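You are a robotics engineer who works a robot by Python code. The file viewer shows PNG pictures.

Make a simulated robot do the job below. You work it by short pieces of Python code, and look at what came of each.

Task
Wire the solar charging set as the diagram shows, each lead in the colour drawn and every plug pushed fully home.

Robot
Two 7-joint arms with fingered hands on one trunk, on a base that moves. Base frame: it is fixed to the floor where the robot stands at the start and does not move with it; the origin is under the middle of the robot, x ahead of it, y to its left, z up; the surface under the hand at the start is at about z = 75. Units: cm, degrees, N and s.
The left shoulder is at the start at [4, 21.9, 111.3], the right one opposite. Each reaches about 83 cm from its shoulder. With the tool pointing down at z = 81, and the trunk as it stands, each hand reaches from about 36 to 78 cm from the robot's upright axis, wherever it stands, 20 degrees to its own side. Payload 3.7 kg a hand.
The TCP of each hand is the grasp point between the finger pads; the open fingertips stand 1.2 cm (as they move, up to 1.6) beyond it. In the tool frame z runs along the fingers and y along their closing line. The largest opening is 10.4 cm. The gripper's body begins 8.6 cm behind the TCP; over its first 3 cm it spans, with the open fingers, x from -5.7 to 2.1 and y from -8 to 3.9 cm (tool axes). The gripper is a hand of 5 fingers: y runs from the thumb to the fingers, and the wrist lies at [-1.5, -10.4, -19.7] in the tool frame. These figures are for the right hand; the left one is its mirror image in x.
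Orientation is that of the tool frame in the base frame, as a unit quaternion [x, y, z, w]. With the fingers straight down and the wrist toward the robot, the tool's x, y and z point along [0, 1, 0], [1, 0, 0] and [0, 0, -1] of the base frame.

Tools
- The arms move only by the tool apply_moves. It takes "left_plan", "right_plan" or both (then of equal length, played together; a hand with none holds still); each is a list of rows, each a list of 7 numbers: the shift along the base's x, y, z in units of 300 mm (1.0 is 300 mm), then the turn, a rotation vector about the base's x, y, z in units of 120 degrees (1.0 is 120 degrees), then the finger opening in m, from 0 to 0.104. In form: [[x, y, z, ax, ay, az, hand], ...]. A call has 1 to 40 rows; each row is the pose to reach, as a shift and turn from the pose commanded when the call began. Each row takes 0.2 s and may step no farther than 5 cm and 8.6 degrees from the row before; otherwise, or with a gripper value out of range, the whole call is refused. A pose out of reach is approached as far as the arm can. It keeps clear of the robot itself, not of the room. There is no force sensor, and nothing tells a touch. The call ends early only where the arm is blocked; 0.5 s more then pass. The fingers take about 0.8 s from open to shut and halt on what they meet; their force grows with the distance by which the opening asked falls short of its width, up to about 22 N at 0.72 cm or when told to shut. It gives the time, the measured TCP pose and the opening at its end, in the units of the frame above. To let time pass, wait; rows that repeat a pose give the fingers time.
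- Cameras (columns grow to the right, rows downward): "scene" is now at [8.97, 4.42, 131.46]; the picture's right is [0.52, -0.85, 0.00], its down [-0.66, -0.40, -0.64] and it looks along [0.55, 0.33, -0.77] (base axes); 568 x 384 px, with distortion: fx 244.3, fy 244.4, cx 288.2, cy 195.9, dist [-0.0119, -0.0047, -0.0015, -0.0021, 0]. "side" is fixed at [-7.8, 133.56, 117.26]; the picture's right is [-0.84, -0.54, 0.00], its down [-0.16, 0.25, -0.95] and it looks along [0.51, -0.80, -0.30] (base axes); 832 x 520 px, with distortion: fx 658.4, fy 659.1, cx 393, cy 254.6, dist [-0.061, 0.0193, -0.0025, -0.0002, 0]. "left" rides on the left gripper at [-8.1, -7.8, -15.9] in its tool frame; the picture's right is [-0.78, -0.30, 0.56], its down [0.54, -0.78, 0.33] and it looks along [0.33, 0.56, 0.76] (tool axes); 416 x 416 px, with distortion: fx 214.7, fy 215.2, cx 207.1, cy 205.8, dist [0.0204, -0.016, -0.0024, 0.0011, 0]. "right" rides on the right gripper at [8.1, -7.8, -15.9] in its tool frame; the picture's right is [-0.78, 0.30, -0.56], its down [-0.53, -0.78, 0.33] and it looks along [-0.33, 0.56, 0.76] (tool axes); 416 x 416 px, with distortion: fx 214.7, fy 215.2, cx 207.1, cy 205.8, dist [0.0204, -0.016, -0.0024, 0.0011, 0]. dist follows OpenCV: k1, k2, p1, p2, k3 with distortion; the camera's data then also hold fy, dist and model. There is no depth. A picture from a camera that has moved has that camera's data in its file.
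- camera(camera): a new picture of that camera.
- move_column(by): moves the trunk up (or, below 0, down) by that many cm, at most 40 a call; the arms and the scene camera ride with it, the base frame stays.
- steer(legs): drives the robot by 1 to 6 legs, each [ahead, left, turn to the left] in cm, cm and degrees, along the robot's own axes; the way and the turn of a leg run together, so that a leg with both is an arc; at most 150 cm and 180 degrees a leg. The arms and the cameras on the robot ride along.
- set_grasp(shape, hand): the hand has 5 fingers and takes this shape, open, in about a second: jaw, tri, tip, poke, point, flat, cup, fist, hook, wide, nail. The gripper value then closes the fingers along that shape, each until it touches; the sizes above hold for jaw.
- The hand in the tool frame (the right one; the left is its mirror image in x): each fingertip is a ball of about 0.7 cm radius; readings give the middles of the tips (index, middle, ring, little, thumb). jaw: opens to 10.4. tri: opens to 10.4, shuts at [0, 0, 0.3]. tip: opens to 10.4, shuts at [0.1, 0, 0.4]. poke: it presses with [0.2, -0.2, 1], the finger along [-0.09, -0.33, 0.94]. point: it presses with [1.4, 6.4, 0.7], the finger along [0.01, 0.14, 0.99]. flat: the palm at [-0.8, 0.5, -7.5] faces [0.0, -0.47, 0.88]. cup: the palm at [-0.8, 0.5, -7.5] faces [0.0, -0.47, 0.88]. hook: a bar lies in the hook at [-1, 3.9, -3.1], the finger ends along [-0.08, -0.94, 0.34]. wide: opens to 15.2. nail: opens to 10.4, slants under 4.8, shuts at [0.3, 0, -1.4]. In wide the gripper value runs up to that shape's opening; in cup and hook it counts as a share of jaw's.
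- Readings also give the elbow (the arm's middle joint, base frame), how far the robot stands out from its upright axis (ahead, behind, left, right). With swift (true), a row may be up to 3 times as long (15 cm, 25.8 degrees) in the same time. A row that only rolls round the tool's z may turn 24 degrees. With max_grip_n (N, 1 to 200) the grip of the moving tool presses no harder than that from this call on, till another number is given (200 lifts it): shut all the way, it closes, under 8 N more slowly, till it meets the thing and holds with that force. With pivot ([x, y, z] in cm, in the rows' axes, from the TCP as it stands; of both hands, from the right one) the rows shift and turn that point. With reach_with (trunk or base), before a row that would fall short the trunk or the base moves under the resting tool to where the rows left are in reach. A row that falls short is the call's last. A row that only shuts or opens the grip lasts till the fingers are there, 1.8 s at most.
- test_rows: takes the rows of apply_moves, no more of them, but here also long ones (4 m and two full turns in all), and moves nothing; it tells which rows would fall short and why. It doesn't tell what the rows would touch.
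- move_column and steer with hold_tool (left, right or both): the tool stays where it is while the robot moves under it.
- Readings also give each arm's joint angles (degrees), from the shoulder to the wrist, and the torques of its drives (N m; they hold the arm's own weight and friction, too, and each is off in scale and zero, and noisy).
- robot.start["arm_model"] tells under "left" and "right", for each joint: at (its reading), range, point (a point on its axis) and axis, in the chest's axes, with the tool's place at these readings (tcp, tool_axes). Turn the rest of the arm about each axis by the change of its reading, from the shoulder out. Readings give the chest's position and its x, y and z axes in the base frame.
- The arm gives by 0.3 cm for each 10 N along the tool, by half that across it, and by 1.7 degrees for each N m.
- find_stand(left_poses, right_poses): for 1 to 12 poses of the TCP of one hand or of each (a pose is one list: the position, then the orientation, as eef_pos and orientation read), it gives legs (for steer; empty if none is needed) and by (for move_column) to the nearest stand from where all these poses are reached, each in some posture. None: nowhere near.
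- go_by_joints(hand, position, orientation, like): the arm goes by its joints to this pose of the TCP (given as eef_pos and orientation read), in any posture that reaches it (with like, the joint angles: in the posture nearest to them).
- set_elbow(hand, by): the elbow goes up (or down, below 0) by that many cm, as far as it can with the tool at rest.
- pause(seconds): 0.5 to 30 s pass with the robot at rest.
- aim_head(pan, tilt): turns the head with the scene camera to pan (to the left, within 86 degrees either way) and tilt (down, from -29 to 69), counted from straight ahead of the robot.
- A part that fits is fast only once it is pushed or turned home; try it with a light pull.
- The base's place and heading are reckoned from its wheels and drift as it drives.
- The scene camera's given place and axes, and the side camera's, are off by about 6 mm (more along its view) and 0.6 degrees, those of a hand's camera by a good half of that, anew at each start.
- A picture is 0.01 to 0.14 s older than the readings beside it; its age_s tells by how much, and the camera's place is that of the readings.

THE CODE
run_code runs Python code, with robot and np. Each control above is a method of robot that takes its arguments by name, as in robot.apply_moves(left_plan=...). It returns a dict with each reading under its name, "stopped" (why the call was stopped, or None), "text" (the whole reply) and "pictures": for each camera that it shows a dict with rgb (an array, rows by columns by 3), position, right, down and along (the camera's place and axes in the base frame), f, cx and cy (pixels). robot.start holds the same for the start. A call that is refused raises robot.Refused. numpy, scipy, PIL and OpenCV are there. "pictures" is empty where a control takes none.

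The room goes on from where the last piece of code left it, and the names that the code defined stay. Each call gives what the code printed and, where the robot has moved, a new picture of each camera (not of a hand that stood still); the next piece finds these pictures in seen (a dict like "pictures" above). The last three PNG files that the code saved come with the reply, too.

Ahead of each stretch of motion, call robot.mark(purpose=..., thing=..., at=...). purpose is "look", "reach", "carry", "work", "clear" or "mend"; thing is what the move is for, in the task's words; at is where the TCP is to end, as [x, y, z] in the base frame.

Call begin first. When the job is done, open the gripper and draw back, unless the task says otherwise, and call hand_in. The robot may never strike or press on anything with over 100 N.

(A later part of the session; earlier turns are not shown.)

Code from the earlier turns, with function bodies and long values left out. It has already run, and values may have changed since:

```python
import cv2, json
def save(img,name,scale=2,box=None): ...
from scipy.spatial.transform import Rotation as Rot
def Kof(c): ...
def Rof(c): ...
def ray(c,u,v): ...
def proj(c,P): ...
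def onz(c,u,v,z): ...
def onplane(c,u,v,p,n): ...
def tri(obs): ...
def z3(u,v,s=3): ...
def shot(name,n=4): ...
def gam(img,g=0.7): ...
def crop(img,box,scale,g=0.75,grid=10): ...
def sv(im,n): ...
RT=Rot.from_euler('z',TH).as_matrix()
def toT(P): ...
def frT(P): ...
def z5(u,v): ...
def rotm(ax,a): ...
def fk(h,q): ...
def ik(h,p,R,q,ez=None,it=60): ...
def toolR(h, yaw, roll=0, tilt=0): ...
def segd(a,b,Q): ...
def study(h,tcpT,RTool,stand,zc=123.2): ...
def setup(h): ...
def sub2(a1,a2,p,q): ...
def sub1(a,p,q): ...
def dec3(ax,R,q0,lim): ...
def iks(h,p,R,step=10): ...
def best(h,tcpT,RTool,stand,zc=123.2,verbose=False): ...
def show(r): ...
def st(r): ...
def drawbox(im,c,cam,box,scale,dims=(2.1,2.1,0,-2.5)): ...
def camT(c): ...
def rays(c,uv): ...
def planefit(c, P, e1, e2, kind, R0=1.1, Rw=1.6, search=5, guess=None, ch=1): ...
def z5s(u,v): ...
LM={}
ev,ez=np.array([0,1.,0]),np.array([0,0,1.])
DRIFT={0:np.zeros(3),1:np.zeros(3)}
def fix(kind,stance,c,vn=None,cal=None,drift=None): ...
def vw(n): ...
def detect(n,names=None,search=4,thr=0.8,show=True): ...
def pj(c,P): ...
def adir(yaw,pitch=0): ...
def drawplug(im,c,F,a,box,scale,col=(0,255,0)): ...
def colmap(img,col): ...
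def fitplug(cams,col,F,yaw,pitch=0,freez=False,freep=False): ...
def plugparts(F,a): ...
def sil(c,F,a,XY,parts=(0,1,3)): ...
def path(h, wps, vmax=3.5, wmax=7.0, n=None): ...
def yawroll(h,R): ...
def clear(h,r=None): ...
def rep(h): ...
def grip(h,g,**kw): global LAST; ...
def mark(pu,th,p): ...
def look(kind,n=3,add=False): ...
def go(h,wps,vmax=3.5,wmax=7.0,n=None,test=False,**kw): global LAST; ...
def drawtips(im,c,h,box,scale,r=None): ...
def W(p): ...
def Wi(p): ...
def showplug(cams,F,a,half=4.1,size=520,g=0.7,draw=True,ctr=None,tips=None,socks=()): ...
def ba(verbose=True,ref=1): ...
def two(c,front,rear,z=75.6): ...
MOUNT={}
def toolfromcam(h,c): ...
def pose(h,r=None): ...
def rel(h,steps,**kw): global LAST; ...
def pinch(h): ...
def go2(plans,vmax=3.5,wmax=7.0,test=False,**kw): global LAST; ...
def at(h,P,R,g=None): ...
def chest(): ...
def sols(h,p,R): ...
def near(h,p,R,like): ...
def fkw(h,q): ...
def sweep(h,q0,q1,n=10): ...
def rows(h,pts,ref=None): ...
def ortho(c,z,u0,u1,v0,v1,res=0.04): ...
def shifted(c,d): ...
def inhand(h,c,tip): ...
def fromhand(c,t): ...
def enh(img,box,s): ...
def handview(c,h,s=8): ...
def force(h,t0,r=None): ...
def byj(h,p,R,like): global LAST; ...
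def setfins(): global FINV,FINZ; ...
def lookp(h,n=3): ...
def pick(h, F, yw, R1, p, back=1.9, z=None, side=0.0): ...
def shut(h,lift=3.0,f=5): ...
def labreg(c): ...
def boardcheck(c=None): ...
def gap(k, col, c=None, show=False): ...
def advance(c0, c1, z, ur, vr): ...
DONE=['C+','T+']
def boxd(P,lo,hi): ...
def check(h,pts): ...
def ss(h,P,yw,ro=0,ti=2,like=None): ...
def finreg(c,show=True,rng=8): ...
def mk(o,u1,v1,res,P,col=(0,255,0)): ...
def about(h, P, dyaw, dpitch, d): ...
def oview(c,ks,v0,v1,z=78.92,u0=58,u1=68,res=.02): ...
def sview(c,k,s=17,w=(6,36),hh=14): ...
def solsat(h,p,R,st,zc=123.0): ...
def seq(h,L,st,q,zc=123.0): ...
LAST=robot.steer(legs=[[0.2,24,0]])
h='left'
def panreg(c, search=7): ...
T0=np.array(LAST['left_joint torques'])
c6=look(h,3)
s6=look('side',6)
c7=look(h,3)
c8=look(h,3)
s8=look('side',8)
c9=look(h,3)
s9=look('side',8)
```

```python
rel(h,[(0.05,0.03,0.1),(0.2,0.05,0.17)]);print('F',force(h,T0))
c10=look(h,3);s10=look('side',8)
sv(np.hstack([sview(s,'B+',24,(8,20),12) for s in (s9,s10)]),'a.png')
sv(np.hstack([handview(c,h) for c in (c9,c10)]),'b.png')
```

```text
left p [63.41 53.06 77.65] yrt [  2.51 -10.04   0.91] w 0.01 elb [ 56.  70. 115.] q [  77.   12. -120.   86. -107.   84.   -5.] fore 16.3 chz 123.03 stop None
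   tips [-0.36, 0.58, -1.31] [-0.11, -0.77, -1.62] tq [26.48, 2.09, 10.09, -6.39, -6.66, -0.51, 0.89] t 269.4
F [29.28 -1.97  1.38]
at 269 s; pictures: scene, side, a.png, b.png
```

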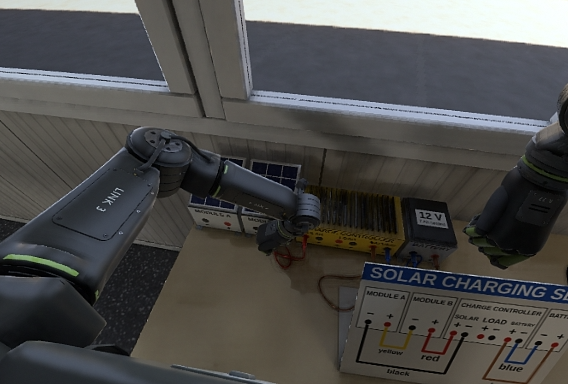

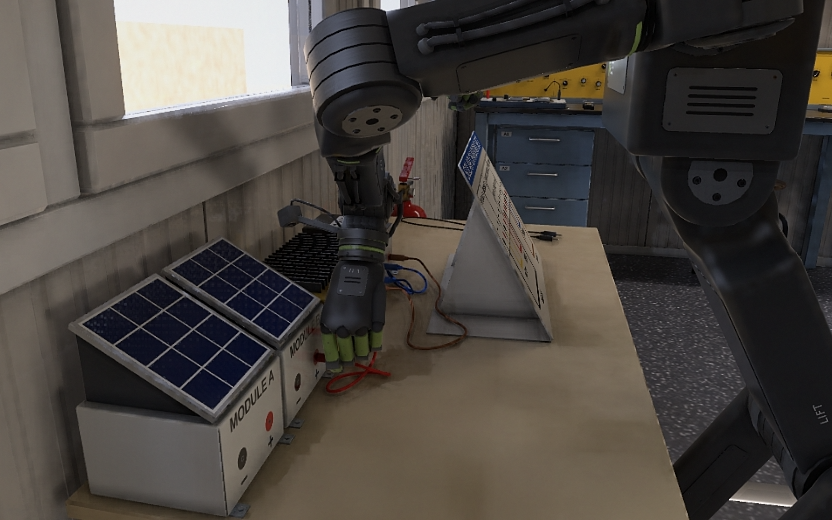

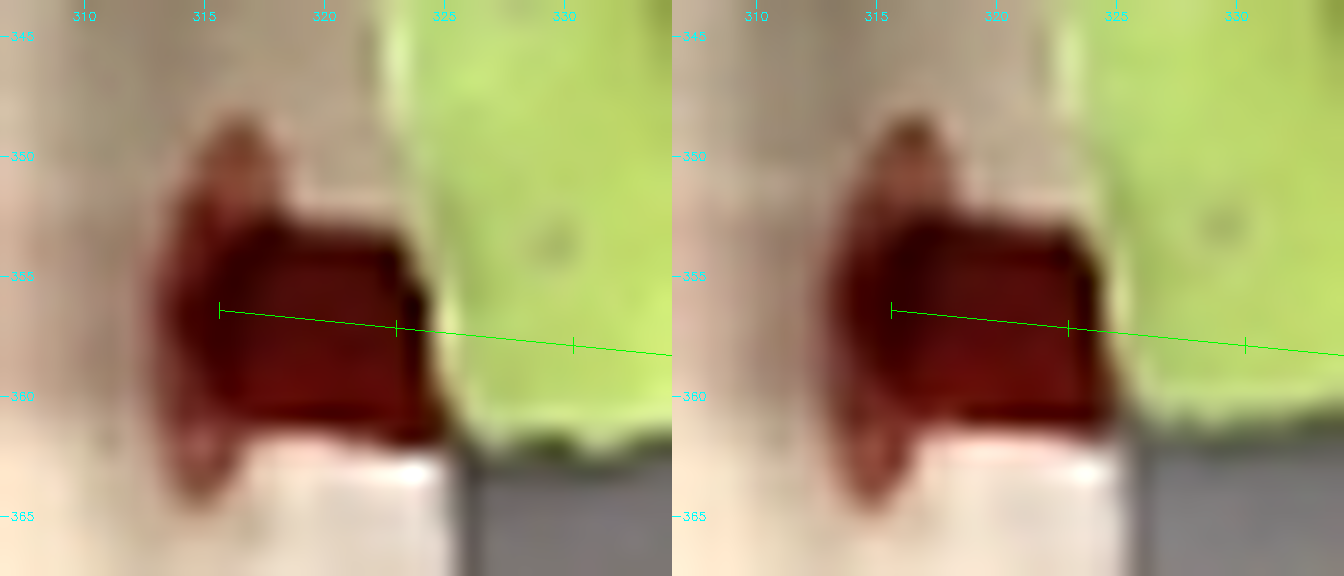

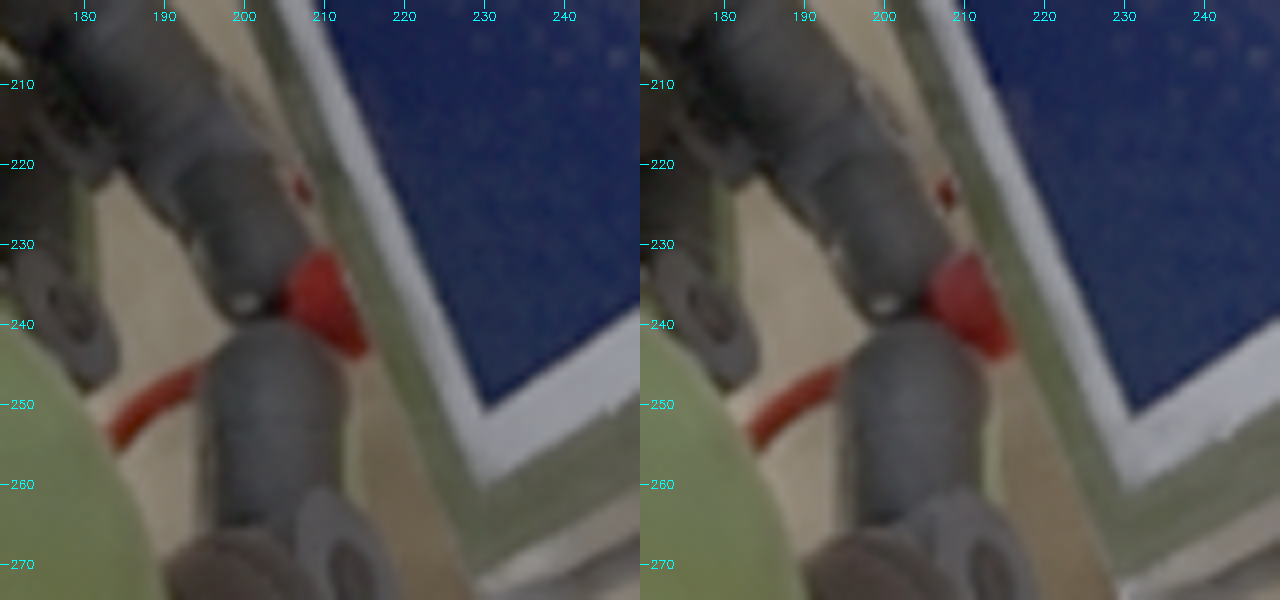

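```python
rel(h,[(-0.8,0,-.05),(-1.45,0,-.12),(-1.72,0,-.15)]);print('F',force(h,T0))
s11=look('side',8)
p,R=pose(h)
mark('clear','red plug in Module B +',p-R[:,2]*5)
rel(h,[(0,0,0,2.0)],max_grip_n=5);DONE.append('B+')
c12=look(h,4);s12=look('side',8)
sv(np.hstack([sview(s,'B+',24,(8,20),12) for s in (s11,s12)]),'a.png')
sv(oview(c12,('S+','B-','B+'),40,62),'b.png')
ql=np.array(LAST['left_joint angles']);qr=np.array(LAST['right_joint angles'])
for st in [(-8,-22,0),(-12,-10,-10),(-2,-15,0),(-15,-24,0)]:
    print(st)
    seq('left',[((37.4,-23,90),120,0),((37.4,-23,74.2),170,0)],st,np.array([70,40,-110,93,-75,80,54]))
    seq('right',[((36.4,-27,90),220,0),((36.4,-27,74.2),170,0)],st,np.array([70,40,-110,93,-75,80,54]))
```

```text
left p [63.39 53.09 77.8 ] yrt [  2.68 -10.14   1.72] w 0.01 elb [ 56.  71. 115.] q [  77.   13. -120.   89. -108.   85.   -3.] fore 16.1 chz 123.17 stop None
   tips [-0.36, 0.58, -1.31] [-0.15, -0.8, -1.45] tq [15.78, 0.51, 6.02, 0.84, -0.2, 0.4, -0.1] t 270.5
F [ 1.13 -0.    2.31]
left p [63.3  53.09 77.86] yrt [  2.59 -10.15   1.91] w 2.06 elb [ 56.  70. 115.] q [  77.   13. -120.   89. -108.   85.   -3.] fore 16.0 chz 123.17 stop None
   tips [-0.3, 1.85, -1.46] [-0.31, -1.82, -1.47] tq [14.08, 0.02, 5.31, 0.83, 0.02, 0.37, -0.07] t 271.6
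(-8, -22, 0)
[ 37. -23.  90.] 120 0 q [  82.    4. -106.   51.  -50.   85.   71.] elb [ 27.  -0. 118.] fore 15.2 marg 27 wr [ 48. -20. 110.] cam [ 40. -13. 106.]
[ 37. -23.  74.] 170 0 q [  68.   12. -113.   57.  -48.   40.   99.] elb [ 25.   4. 111.] fore 8.0 marg 34 wr [ 41. -13.  94.] cam [ 31. -14.  90.]
[ 36. -27.  90.] 220 0 q [ 72.  23. -85.  72. -68.  80.  95.] elb [ 25. -54. 114.] fore 28.3 marg 35 wr [ 45. -34. 110.] cam [ 36. -38. 106.]
[ 36. -27.  74.] 170 0 q [  68.   26. -113.   76.  -67.   24.  129.] elb [ 23. -57. 111.] fore 31.4 marg 34 wr [ 37. -38.  94.] cam [ 28. -33.  90.]
(-12, -10, -10)
(37.4, -23, 90) 120 0 none
[ 37. -23.  74.] 170 0 q [  64.    1. -106.   36.  -50.   45.  102.] elb [ 23.   5. 109.] fore 8.0 marg 24 wr [ 41. -13.  94.] cam [ 31. -14.  90.]
[ 36. -27.  90.] 220 0 q [  83.   11. -109.   42.  -46.   88.   65.] elb [ 18. -42. 119.] fore 28.3 marg 27 wr [ 45. -34. 110.] cam [ 36. -38. 106.]
[ 36. -27.  74.] 170 0 q [  66.   20. -106.   50.  -47.   45.   95.] elb [ 14. -46. 110.] fore 31.4 marg 41 wr [ 37. -38.  94.] cam [ 28. -33.  90.]
(-2, -15, 0)
[ 37. -23.  90.] 120 0 q [ 76.   1. -94.  62. -63.  82.  87.] elb [ 33.   5. 115.] fore 14.1 marg 24 wr [ 48. -20. 110.] cam [ 40. -13. 106.]
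[ 37. -23.  74.] 170 0 q [  67.    7. -115.   68.  -63.   31.  120.] elb [ 31.   9. 110.] fore 7.9 marg 30 wr [ 41. -13.  94.] cam [ 31. -14.  90.]
[ 36. -27.  90.] 220 0 q [ 70.  40. -86.  93. -68.  77.  97.] elb [ 26. -56. 114.] fore 28.3 marg 38 wr [ 45. -34. 110.] cam [ 36. -38. 106.]
[ 36. -27.  74.] 170 0 q [  70.   40. -120.   92.  -71.   18.  129.] elb [ 25. -56. 114.] fore 31.4 marg 27 wr [ 37. -38.  94.] cam [ 28. -33.  90.]
(-15, -24, 0)
(37.4, -23, 90) 120 0 none
[ 37. -23.  74.] 170 0 q [  63.   -3. -109.   15.  -38.   62.   80.] elb [ 17.  -6. 108.] fore 8.0 marg 13 wr [ 41. -13.  94.] cam [ 31. -14.  90.]
[ 36. -27.  90.] 220 0 q [  83.    6. -109.   39.  -42.   81.   75.] elb [ 20. -47. 118.] fore 28.3 marg 29 wr [ 45. -34. 110.] cam [ 36. -38. 106.]
[ 36. -27.  74.] 170 0 q [  69.   14. -114.   52.  -44.   33.  108.] elb [ 18. -52. 111.] fore 31.4 marg 33 wr [ 37. -38.  94.] cam [ 28. -33.  90.]
at 272 s; pictures: scene, left, side, a.png, b.png
```

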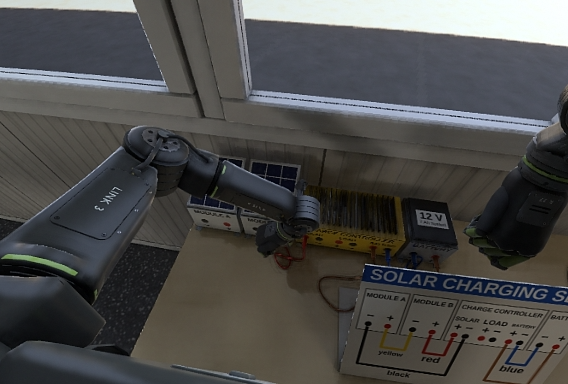

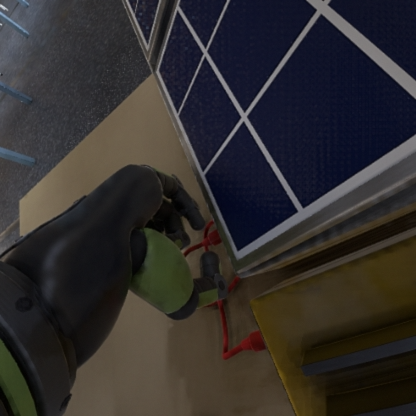

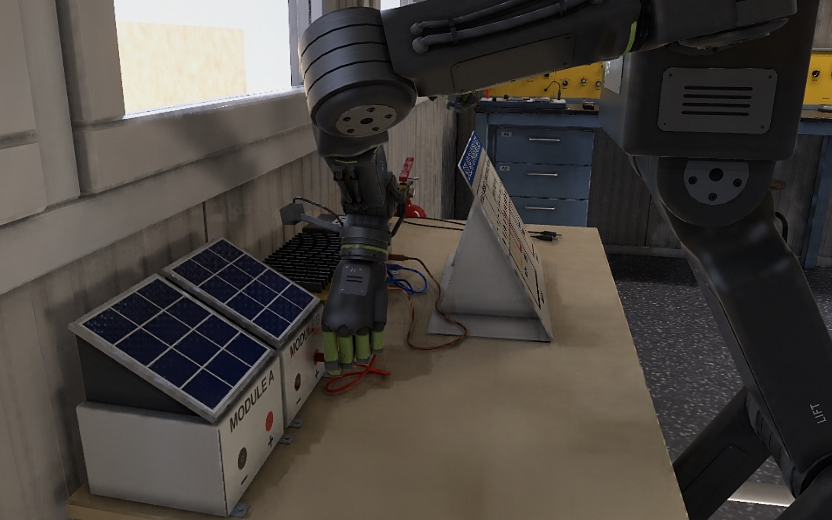

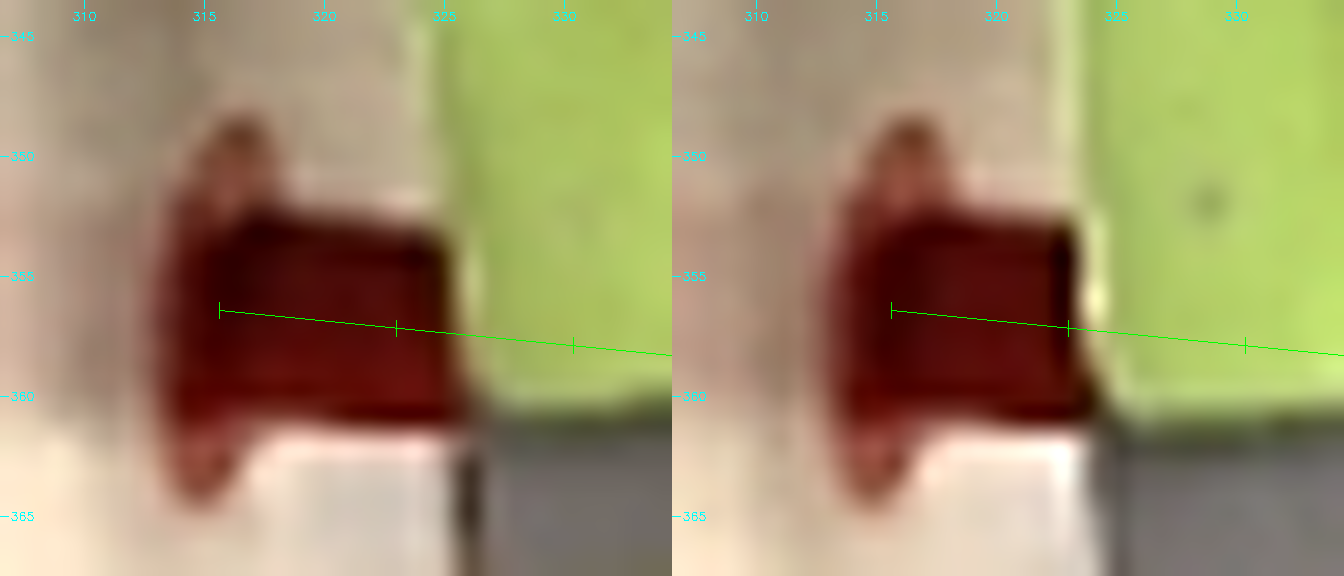

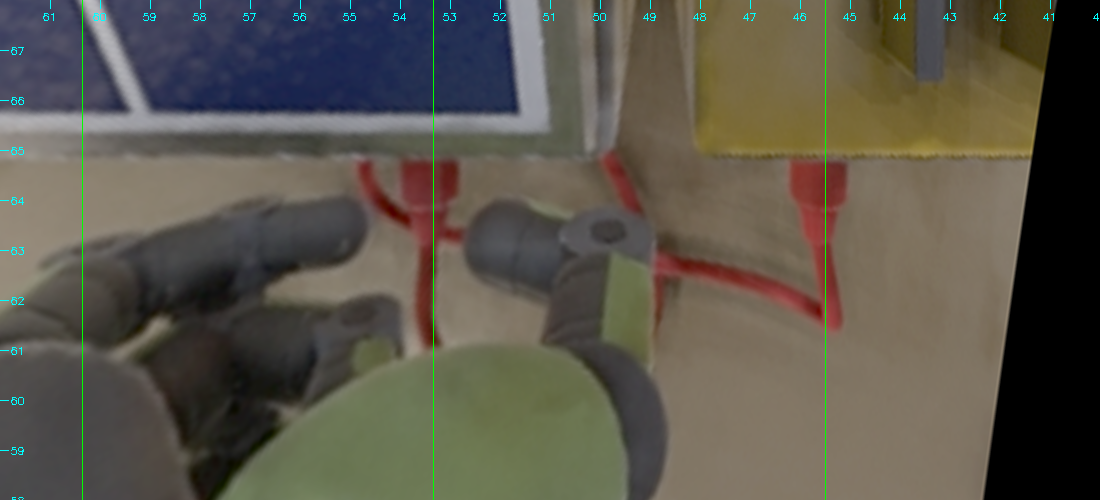

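```python
# earlier left-hand picture: the wheel seen past the table's edge
c=dict(c12);R_=toolR('left',114.89,0,1.72);p_=np.array([40.98,80.11,89.9]);c['position']=p_+R_@MOUNT['left'][0];Rc=R_@MOUNT['left'][1];c['right'],c['down'],c['along']=Rc.T
for px in [(281,235),(289,250),(284,267),(320,260)]: print(px,[onz(c,*px,z).round(1) for z in (0,8,16)])
for px in [(345,380),(345,368),(342,350),(350,322),(380,313),(412,303)]: print(px,onz(c,*px,.5).round(1))
for h_ in ('left','right'):
    t,R_,P,X=fk(h_,np.array(LAST[h_+'_joint angles']));print(h_,P.round(1),np.linalg.norm(P[3]-P[1]),np.linalg.norm(P[5]-P[3]))
```

```text
(281, 235) [array([16.2, 64.1,  0. ]), array([18.3, 66.1,  8. ]), array([20.5, 68.1, 16. ])]
(289, 250) [array([23.7, 67.3,  0. ]), array([25.3, 69. ,  8. ]), array([26.9, 70.8, 16. ])]
(284, 267) [array([31.4, 64.5,  0. ]), array([32.4, 66.5,  8. ]), array([33.4, 68.4, 16. ])]
(320, 260) [array([28.5, 79.8,  0. ]), array([29.7, 80.6,  8. ]), array([31. , 81.3, 16. ])]
(345, 380) [70.2 82.9  0.5]
(345, 368) [66.5 83.4  0.5]
(342, 350) [61.  83.2  0.5]
(350, 322) [51.4 87.1  0.5]
(380, 313) [47.5 96.8  0.5]
(412, 303) [ 43.6 106.3   0.5]
left [[  3.9  14.9   0.1]
 [  3.9  21.7   0.1]
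 [ 13.   23.8  -2. ]
 [ 34.3  26.9  -7.8]
 [ 37.1  19.5 -13.2]
 [ 38.9   2.7 -23.7]
 [ 39.    5.2 -28.6]] 31.78695573347394 29.353134959555383
right [[  3.9 -15.3   0. ]
 [  3.9 -22.1   0. ]
 [  7.9 -30.6   1.7]
 [ 18.8 -49.6   6.1]
 [ 25.3 -42.6   6.7]
 [ 35.8 -25.7   7.1]
 [ 34.6 -25.6   1.7]] 31.784268862956683 29.347418311929623
at 272 s; pictures: none, as the robot has not moved
```

```python
FA=np.array([44.05,110.0,0.6]);ya=99.2
RA=toolR('right',ya,0,2);tA=FA-adir(ya)*1.9-RA@np.array([.28,0,-1.45]);tA[2]=-0.75;print(tA)
def stfor(th,ah,rt): 
    a=np.radians(th);f=np.array([np.cos(a),np.sin(a)]);r=np.array([np.sin(a),-np.cos(a)]);x=tA[:2]-ah*f-rt*r;return (x[0],x[1],th)
for th,ah,rt in [(70,10,45),(70,14,46),(70,18,45),(80,14,47),(60,16,46),(70,10,48)]:
    st=stfor(th,ah,rt);S=solsat('right',tA,RA,st,76.3);print(np.round(st,1),ah,rt,len(S))
    for s in sorted(S,key=lambda s:-s[3])[:3]: print('    ',s[0].round(0),s[1].round(0),round(s[3]))
    print('   ',robot.find_stand(right_poses=[[*map(float,frT(tA)),*map(float,Rot.from_matrix(RT@RA).as_quat())]])['text'][:300]) if th==60 else 0
print()
for st in [(22.3,43,0),(23,42,12),(23,42,18),(24,44,10)]:
    print(st);seq('right',[((62,60.6,77.7),0,12),((64.6,60.6,77.7),0,12)],st,np.array([76,3,-118,84,-104,72,1]))
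for ro in (5,10,14,18):
    R=toolR('right',0,ro,2);print(ro,end=' ');check('right',[at('right',Wi(LM['B-'])-[2.4,0,0],R),at('right',Wi(LM['B-'])-[5,0,0],R)])
```

```text
[ 44.39 107.9   -0.75]
[ -1.3 113.9  70. ] 10 45 99
     [-11.  29. -56.  36. 130.  35. -11.] [ 32. 101.  48.] 34
     [-12.  28. -50.  36. 127.  34. -12.] [ 32. 101.  48.] 34
     [-13.  27. -45.  36. 124.  32. -14.] [ 31. 101.  48.] 34
[ -3.6 110.5  70. ] 14 46 99
     [ -7.  29. -54.  33. 133.  31. -16.] [ 31. 100.  48.] 31
     [ -8.  28. -49.  33. 130.  30. -18.] [ 30. 100.  48.] 31
     [ -9.  27. -43.  33. 127.  29. -20.] [30. 99. 47.] 31
[ -4.1 106.4  70. ] 18 45 98
     [ -5.  25. -41.  32. 131.  29. -28.] [29. 97. 47.] 30
     [ -6.  24. -36.  32. 128.  28. -30.] [29. 97. 47.] 30
     [ -7.  23. -31.  32. 125.  26. -32.] [28. 97. 47.] 30
[ -4.3 102.3  80. ] 14 47 97
     [-10.  23. -28.  32. 131.  28. -30.] [29. 97. 47.] 30
     [-10.  22. -23.  32. 128.  27. -32.] [29. 97. 47.] 30
     [-11.  21. -18.  32. 125.  26. -33.] [28. 97. 47.] 30
[ -3.4 117.   60. ] 16 46 99
     [ -5.  29. -55.  29. 119.  27. -10.] [ 29. 102.  48.] 27
     [ -6.  28. -50.  29. 116.  26. -12.] [ 28. 101.  48.] 27
     [ -7.  27. -45.  29. 112.  25. -13.] [ 28. 101.  47.] 27
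    legs: None
by: None
[ -4.1 114.9  70. ] 10 48 93
     [-10.  28. -51.  28. 121.  29.  -4.] [ 30. 103.  48.] 26
     [-11.  27. -46.  28. 117.  28.  -6.] [ 29. 103.  48.] 26
     [-12.  27. -41.  28. 113.  27.  -7.] [ 29. 102.  48.] 26

(22.3, 43, 0)
(62, 60.6, 77.7) 0 12 none
(64.6, 60.6, 77.7) 0 12 none
(23, 42, 12)
[62. 61. 78.] 0 12 q [  64.  -23. -106.   40. -108.   93.   -8.] elb [ 53.  40. 110.] fore 10.7 marg 0 wr [60. 67. 99.] cam [70. 65. 95.]
(64.6, 60.6, 77.7) 0 12 none
(23, 42, 18)
[62. 61. 78.] 0 12 q [  72.  -16. -118.   50.  -92.   87.   -0.] elb [ 57.  41. 113.] fore 14.5 marg 7 wr [60. 67. 99.] cam [70. 65. 95.]
[65. 61. 78.] 0 12 q [  71.  -17. -116.   43.  -94.   88.   -6.] elb [ 57.  41. 112.] fore 13.9 marg 6 wr [62. 67. 99.] cam [72. 65. 95.]
(24, 44, 10)
[62. 61. 78.] 0 12 q [  69.  -22. -116.   48.  -97.   89.   -3.] elb [ 56.  41. 112.] fore 13.0 marg 1 wr [60. 67. 99.] cam [70. 65. 95.]
[65. 61. 78.] 0 12 q [  68.  -23. -114.   41.  -99.   89.  -10.] elb [ 55.  41. 111.] fore 12.7 marg 0 wr [62. 67. 99.] cam [72. 65. 95.]
5 2 {'modules': (0.5, 'kn1', 0), 'mod2': (1.9, 'cam', 0), 'B+': (1.3, 'pip', 0)}
10 2 {'modules': (0.5, 'kn1', 0), 'mod2': (2.5, 'cam', 0), 'B+': (0.8, 'pip', 0)}
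14 2 {'modules': (0.5, 'kn1', 0), 'mod2': (2.8, 'cam', 0), 'B+': (0.5, 'pip', 0)}
18 2 {'modules': (0.5, 'kn1', 0), 'mod2': (3.1, 'cam', 0), 'B+': (0.2, 'pip', 0)}
at 272 s; pictures: scene, side
```

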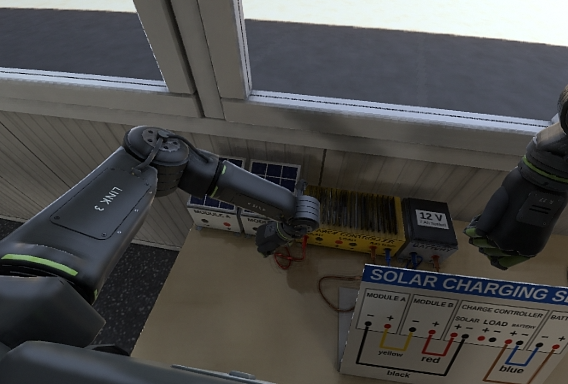

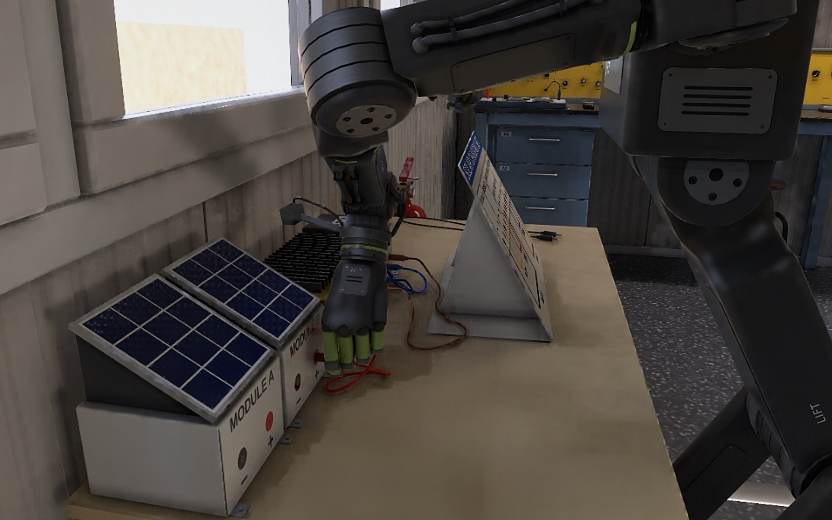

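```python
def P7(p,R): return [*map(float,frT(p)),*map(float,Rot.from_matrix(RT@R).as_quat())]
for z in (-0.75,0.5,2,4,8,15):
    r=robot.find_stand(right_poses=[P7([tA[0],tA[1],z],RA)]);print(z,r['text'].replace('\n',' '))
c0,Rb=chest()
def relpose(ah,lf,z,yw,ro=0,ti=2,h='right'):
    c0,Rb=chest();x,y,hd=LAST['robot x, y, heading'];o=toT([x,y,0]);return (o+Rb@[ah,lf,z],Rb@toolR(h,yw,ro,ti))
for ah,rt,z in [(10,45,-0.75),(10,45,3),(10,45,46),(18,45,46)]:
    w=relpose(ah,-rt,z,29)
    rw=rows('right',[(w[0],w[1],2.0)])
    try: print(ah,rt,z,robot.test_rows(right_plan=rw)['text'][:700])
    except Exception as e: print(e)
```

```text
-0.75 legs: None by: None
0.5 legs: None by: None
2 legs: None by: None
4 legs: None by: None
8 legs: [[0.0, 90.0, 0.0]] by: -40.0
15 legs: [[7.5, 90.0, 0.0]] by: -40.0
10 45 -0.75 right hand would fall short: row 1 (row 1: the arm is stretched; short by 45.7 cm and 53.0 degrees; the last pose is in reach with the trunk moved by -45.0 cm; with reach_with the robot looks for a place from which the rows are in reach)
right fingertips at the last pose, as now bent (base frame): [[32.6, 9.4, 0.6], [30.0, 9.7, 3.9], [28.8, 8.6, 4.7], [28.0, 7.8, 5.3], [29.8, 11.6, 0.8]]
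10 45 3 right hand would fall short: row 1 (row 1: the arm is stretched; short by 41.8 cm and 51.0 degrees; the last pose is in reach with the trunk moved by -45.0 cm; with reach_with the robot looks for a place from which the rows are in reach)
right fingertips at the last pose, as now bent (base frame): [[32.6, 9.4, 4.4], [30.0, 9.7, 7.7], [28.8, 8.6, 8.5], [28.0, 7.8, 9.0], [29.8, 11.6, 4.5]]
10 45 46 right hand would fall short: row 1 (row 1: joint 3, 5 at its end (1 is at the shoulder); short by 16.1 cm and 31.0 degrees; another posture of the arm reaches the last pose; with reach_with the robot looks for a place from which the rows are in reach)
right fingertips at the last pose, as now bent (base frame): [[32.6, 9.4, 47.4], [30.0, 9.7, 50.7], [28.8, 8.6, 51.5], [28.0, 7.8, 52.0], [29.8, 11.6, 47.5]]
18 45 46 right hand would fall short: row 1 (row 1: joint 3, 5 at its end (1 is at the shoulder); short by 7.2 cm and 15.0 degrees; another posture of the arm reaches the last pose; with reach_with the robot looks for a place from which the rows are in reach)
right fingertips at the last pose, as now bent (base frame): [[40.0, 12.4, 47.4], [37.4, 12.8, 50.7], [36.2, 11.7, 51.5], [35.4, 10.9, 52.0], [37.2, 14.7, 47.5]]
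at 272 s; pictures: scene, side
```

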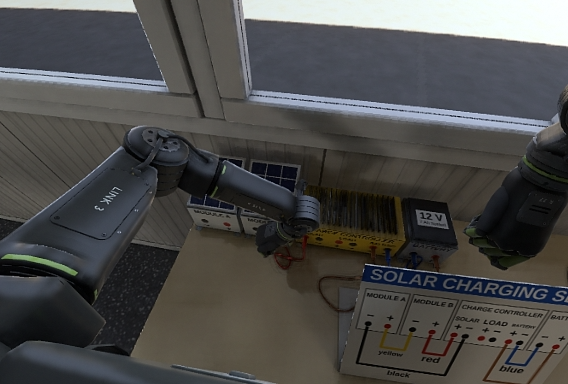

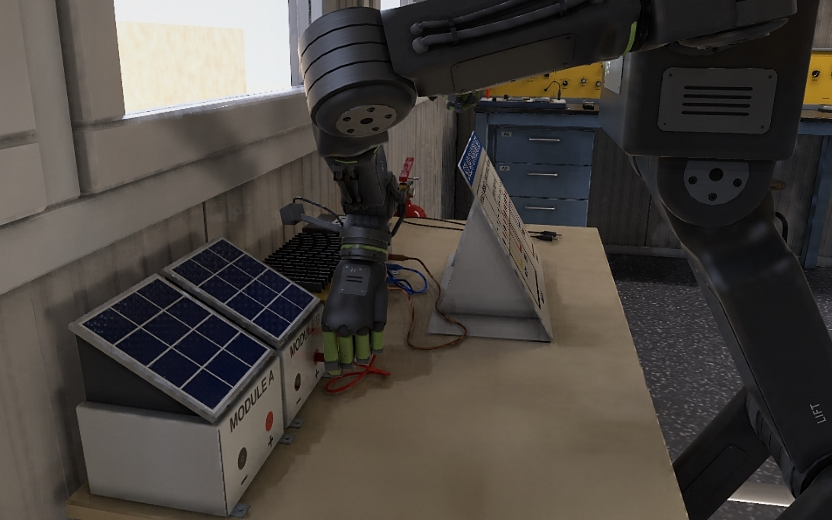

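```python
h='left';p,R=pose(h)
wl=[(p-R[:,2]*4+[-.5,0,0],R),((58,57,88),toolR(h,15,-8,2)),((50,69,93),toolR(h,65,-3,2)),((42,79,93),toolR(h,110,0,2))]
check(h,path(h,wl,3,7))
mark('clear','red plug in Module B +',wl[-1][0])
go(h,wl,3,7)
robot.aim_head(pan=86,tilt=38)
cc=look('scene',4);cs=look('side',6);cl=look('left',4)
def floorview(c,u0,u1,v0,v1,res=.3,z=0):
    U,V=np.meshgrid(np.arange(u1,u0,-res),np.arange(v1,v0,-res),indexing='ij');P=np.c_[U.ravel(),V.ravel(),np.full(U.size,z)];Q=(P-c['position'])@Rof(c);uv=pj(c,P).astype(np.float32);uv[(Q[:,2]<1)|(np.abs(Q[:,:2]).max(1)>1.4*Q[:,2])]=-9
    im=cv2.remap(gam(c['rgb'],.6),uv[:,0].reshape(U.shape),uv[:,1].reshape(U.shape),cv2.INTER_LINEAR)
    for v in np.arange(np.ceil(v0/20)*20,v1,20):
        X=int((v1-v)/res);cv2.line(im,(X,0),(X,8),(0,255,255),1);cv2.putText(im,str(int(v)),(X-8,20),0,.4,(0,255,255),1)
    for u in np.arange(np.ceil(u0/20)*20,u1,20):
        Y=int((u1-u)/res);cv2.line(im,(0,Y),(8,Y),(0,255,255),1);cv2.putText(im,str(int(u)),(10,Y+4),0,.4,(0,255,255),1)
    return im
sv(floorview(cc,-140,100,20,280),'a.png');sv(floorview(cl,-140,100,20,280),'b.png')
sv(enh(cs['rgb'],(290,240,450,410),5),'c.png')
```

```text
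20 {'ctrl': (2.5, 'thMCP', 0), 'modules': (2.1, 'thMCP', 0), 'B+': (2.3, 'thtip', 0)}
left p [41.83 79.16 93.03] yrt [109.94   0.2    2.28] w 2.02 elb [ 30.  96. 123.] q [  88.   86. -111.  124.  -73.   94.   56.] fore 47.8 chz 123.01 stop None
at 278 s; pictures: scene, left, side, a.png, b.png, c.png
```

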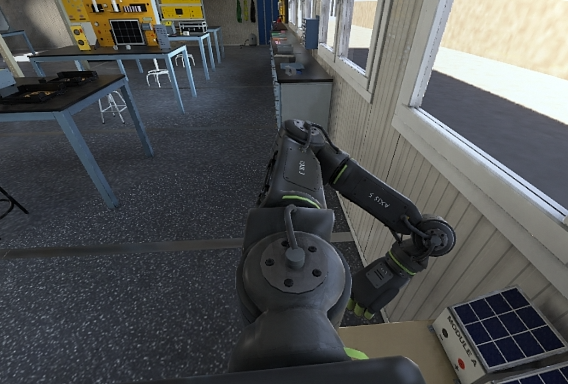

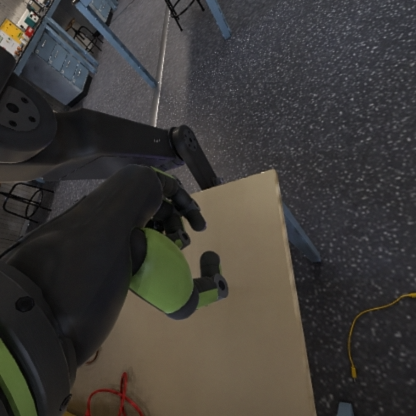

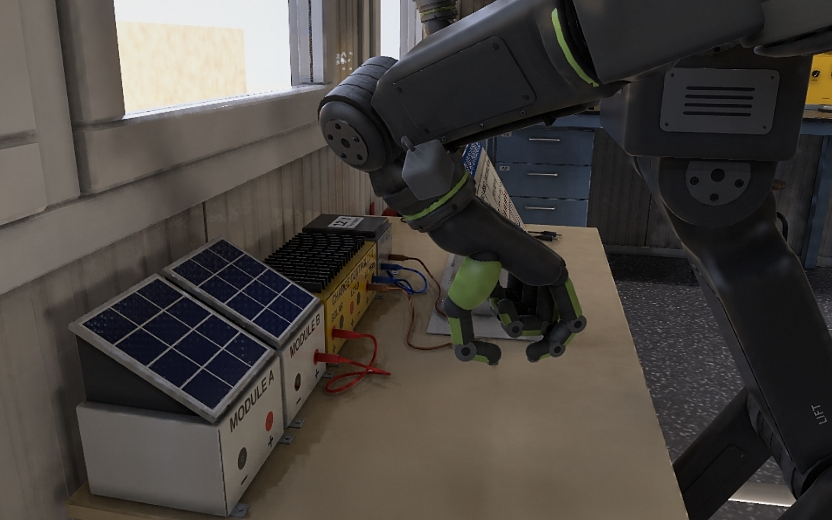

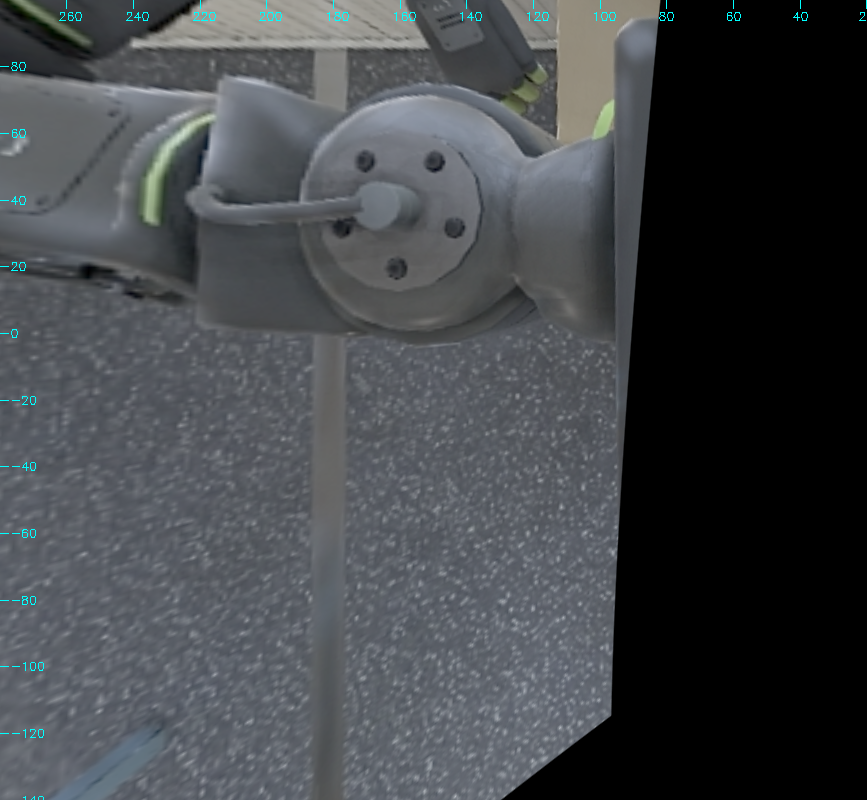

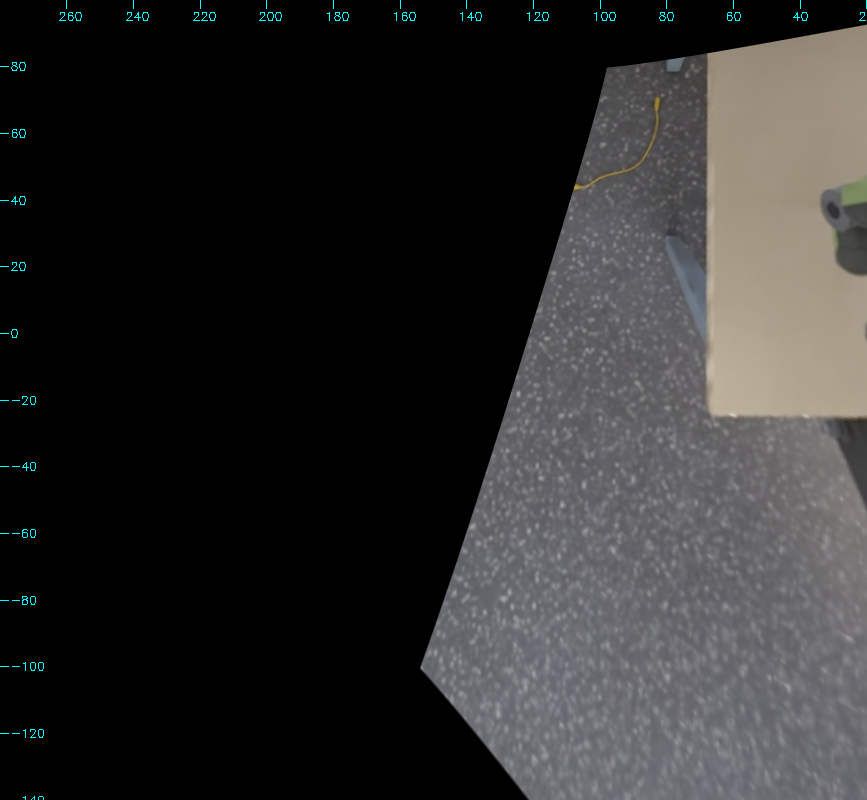

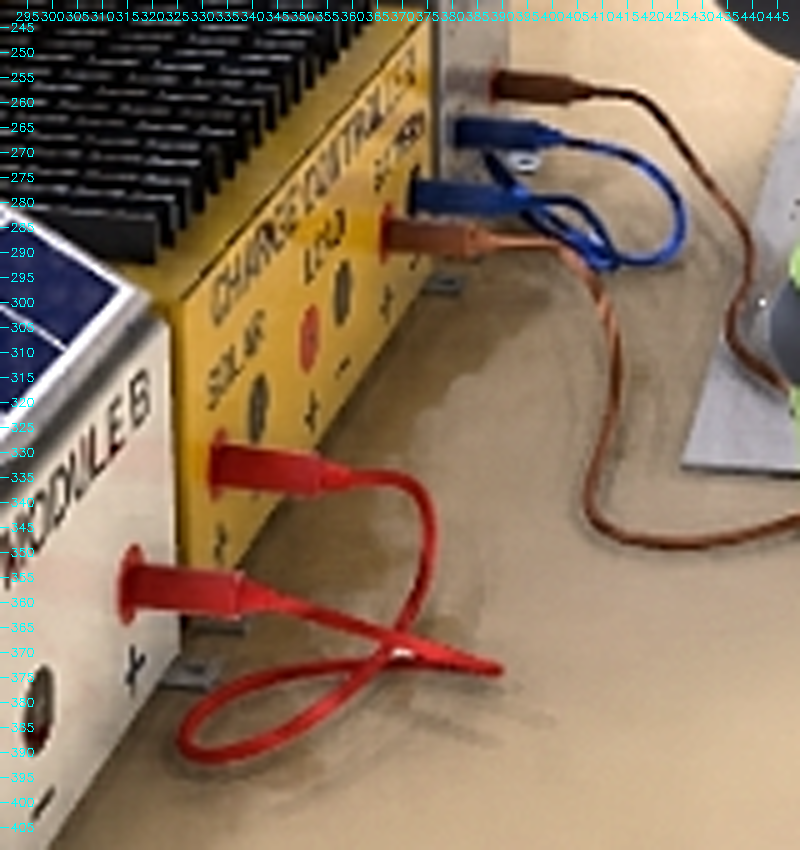

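```python
def here():
    x,y,hd=LAST['robot x, y, heading'];o=toT([x,y,0]);return np.array([o[0],o[1],hd-21.6])
def legs(poses,start=None):
    a=here() if start is None else np.array(start,float);out=[]
    for b in poses:
        b=np.array(b,float);th=np.radians(b[2]-a[2]);d=rotm(ez,-np.radians(a[2])-th/2)[:2,:2]@(b[:2]-a[:2]);k=1 if abs(th)<1e-6 else th/2/np.sin(th/2)
        out.append([round(float(d[0]*k),2),round(float(d[1]*k),2),round(float(b[2]-a[2]),2)]);a=b
    return out
def trace(lg,start=None,obst=((29.8,79.7),(28,-33))):
    a=here() if start is None else np.array(start,float);best=[]
    for L in lg:
        m=99
        for i in range(50):
            th=np.radians(a[2]+L[2]/100);a=a+[*(rotm(ez,th)[:2,:2]@np.array(L[:2])/50),L[2]/50]
            for o in obst:
                r=rotm(ez,-np.radians(a[2]))[:2,:2]@(np.array(o)-a[:2]);m=min(m,np.linalg.norm(np.maximum(np.maximum(r-[35,28],[-30,-28]-r),0))-2.6)
        best.append(round(float(m),1))
    print('end',a.round(1),'clearance of the legs',best)
stF=stfor(70,16,45.5);print(here(),stF)
lg=legs([(-15,43,0.7),(-18,69.4,70),stF]);print(lg);trace(lg)
mark('mend','yellow lead on the floor',[stF[0]+37,stF[1]+23,108])
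robot.aim_head(pan=-75,tilt=62)
LAST=robot.steer(legs=lg);print(LAST['stopped'],here(),LAST['t'],LAST['stands out'])
STANCE=3;DRIFT[3]=DRIFT[2].copy()
cc=look('scene',4);cr=look('right',4)
sv(floorview(cc,0,90,60,150,.12),'a.png');sv(floorview(cr,0,90,60,150,.12),'b.png')
```

```text
[22.1  42.93  0.7 ] (np.float64(-3.8379134913100756), np.float64(108.42499921547217), 70)
[[-37.09, 0.52, 0.0], [13.64, 24.75, 69.3], [41.52, 0.04, 0.0]]
end [ -3.8 108.4  70. ] clearance of the legs [5.7, -0.2, 10.8]
None [ -4.2  108.69  70.6 ] 289.1 [41.9, 28.8, 60.2, 56.2]
at 289 s; pictures: scene, right, left, side, a.png, b.png
```

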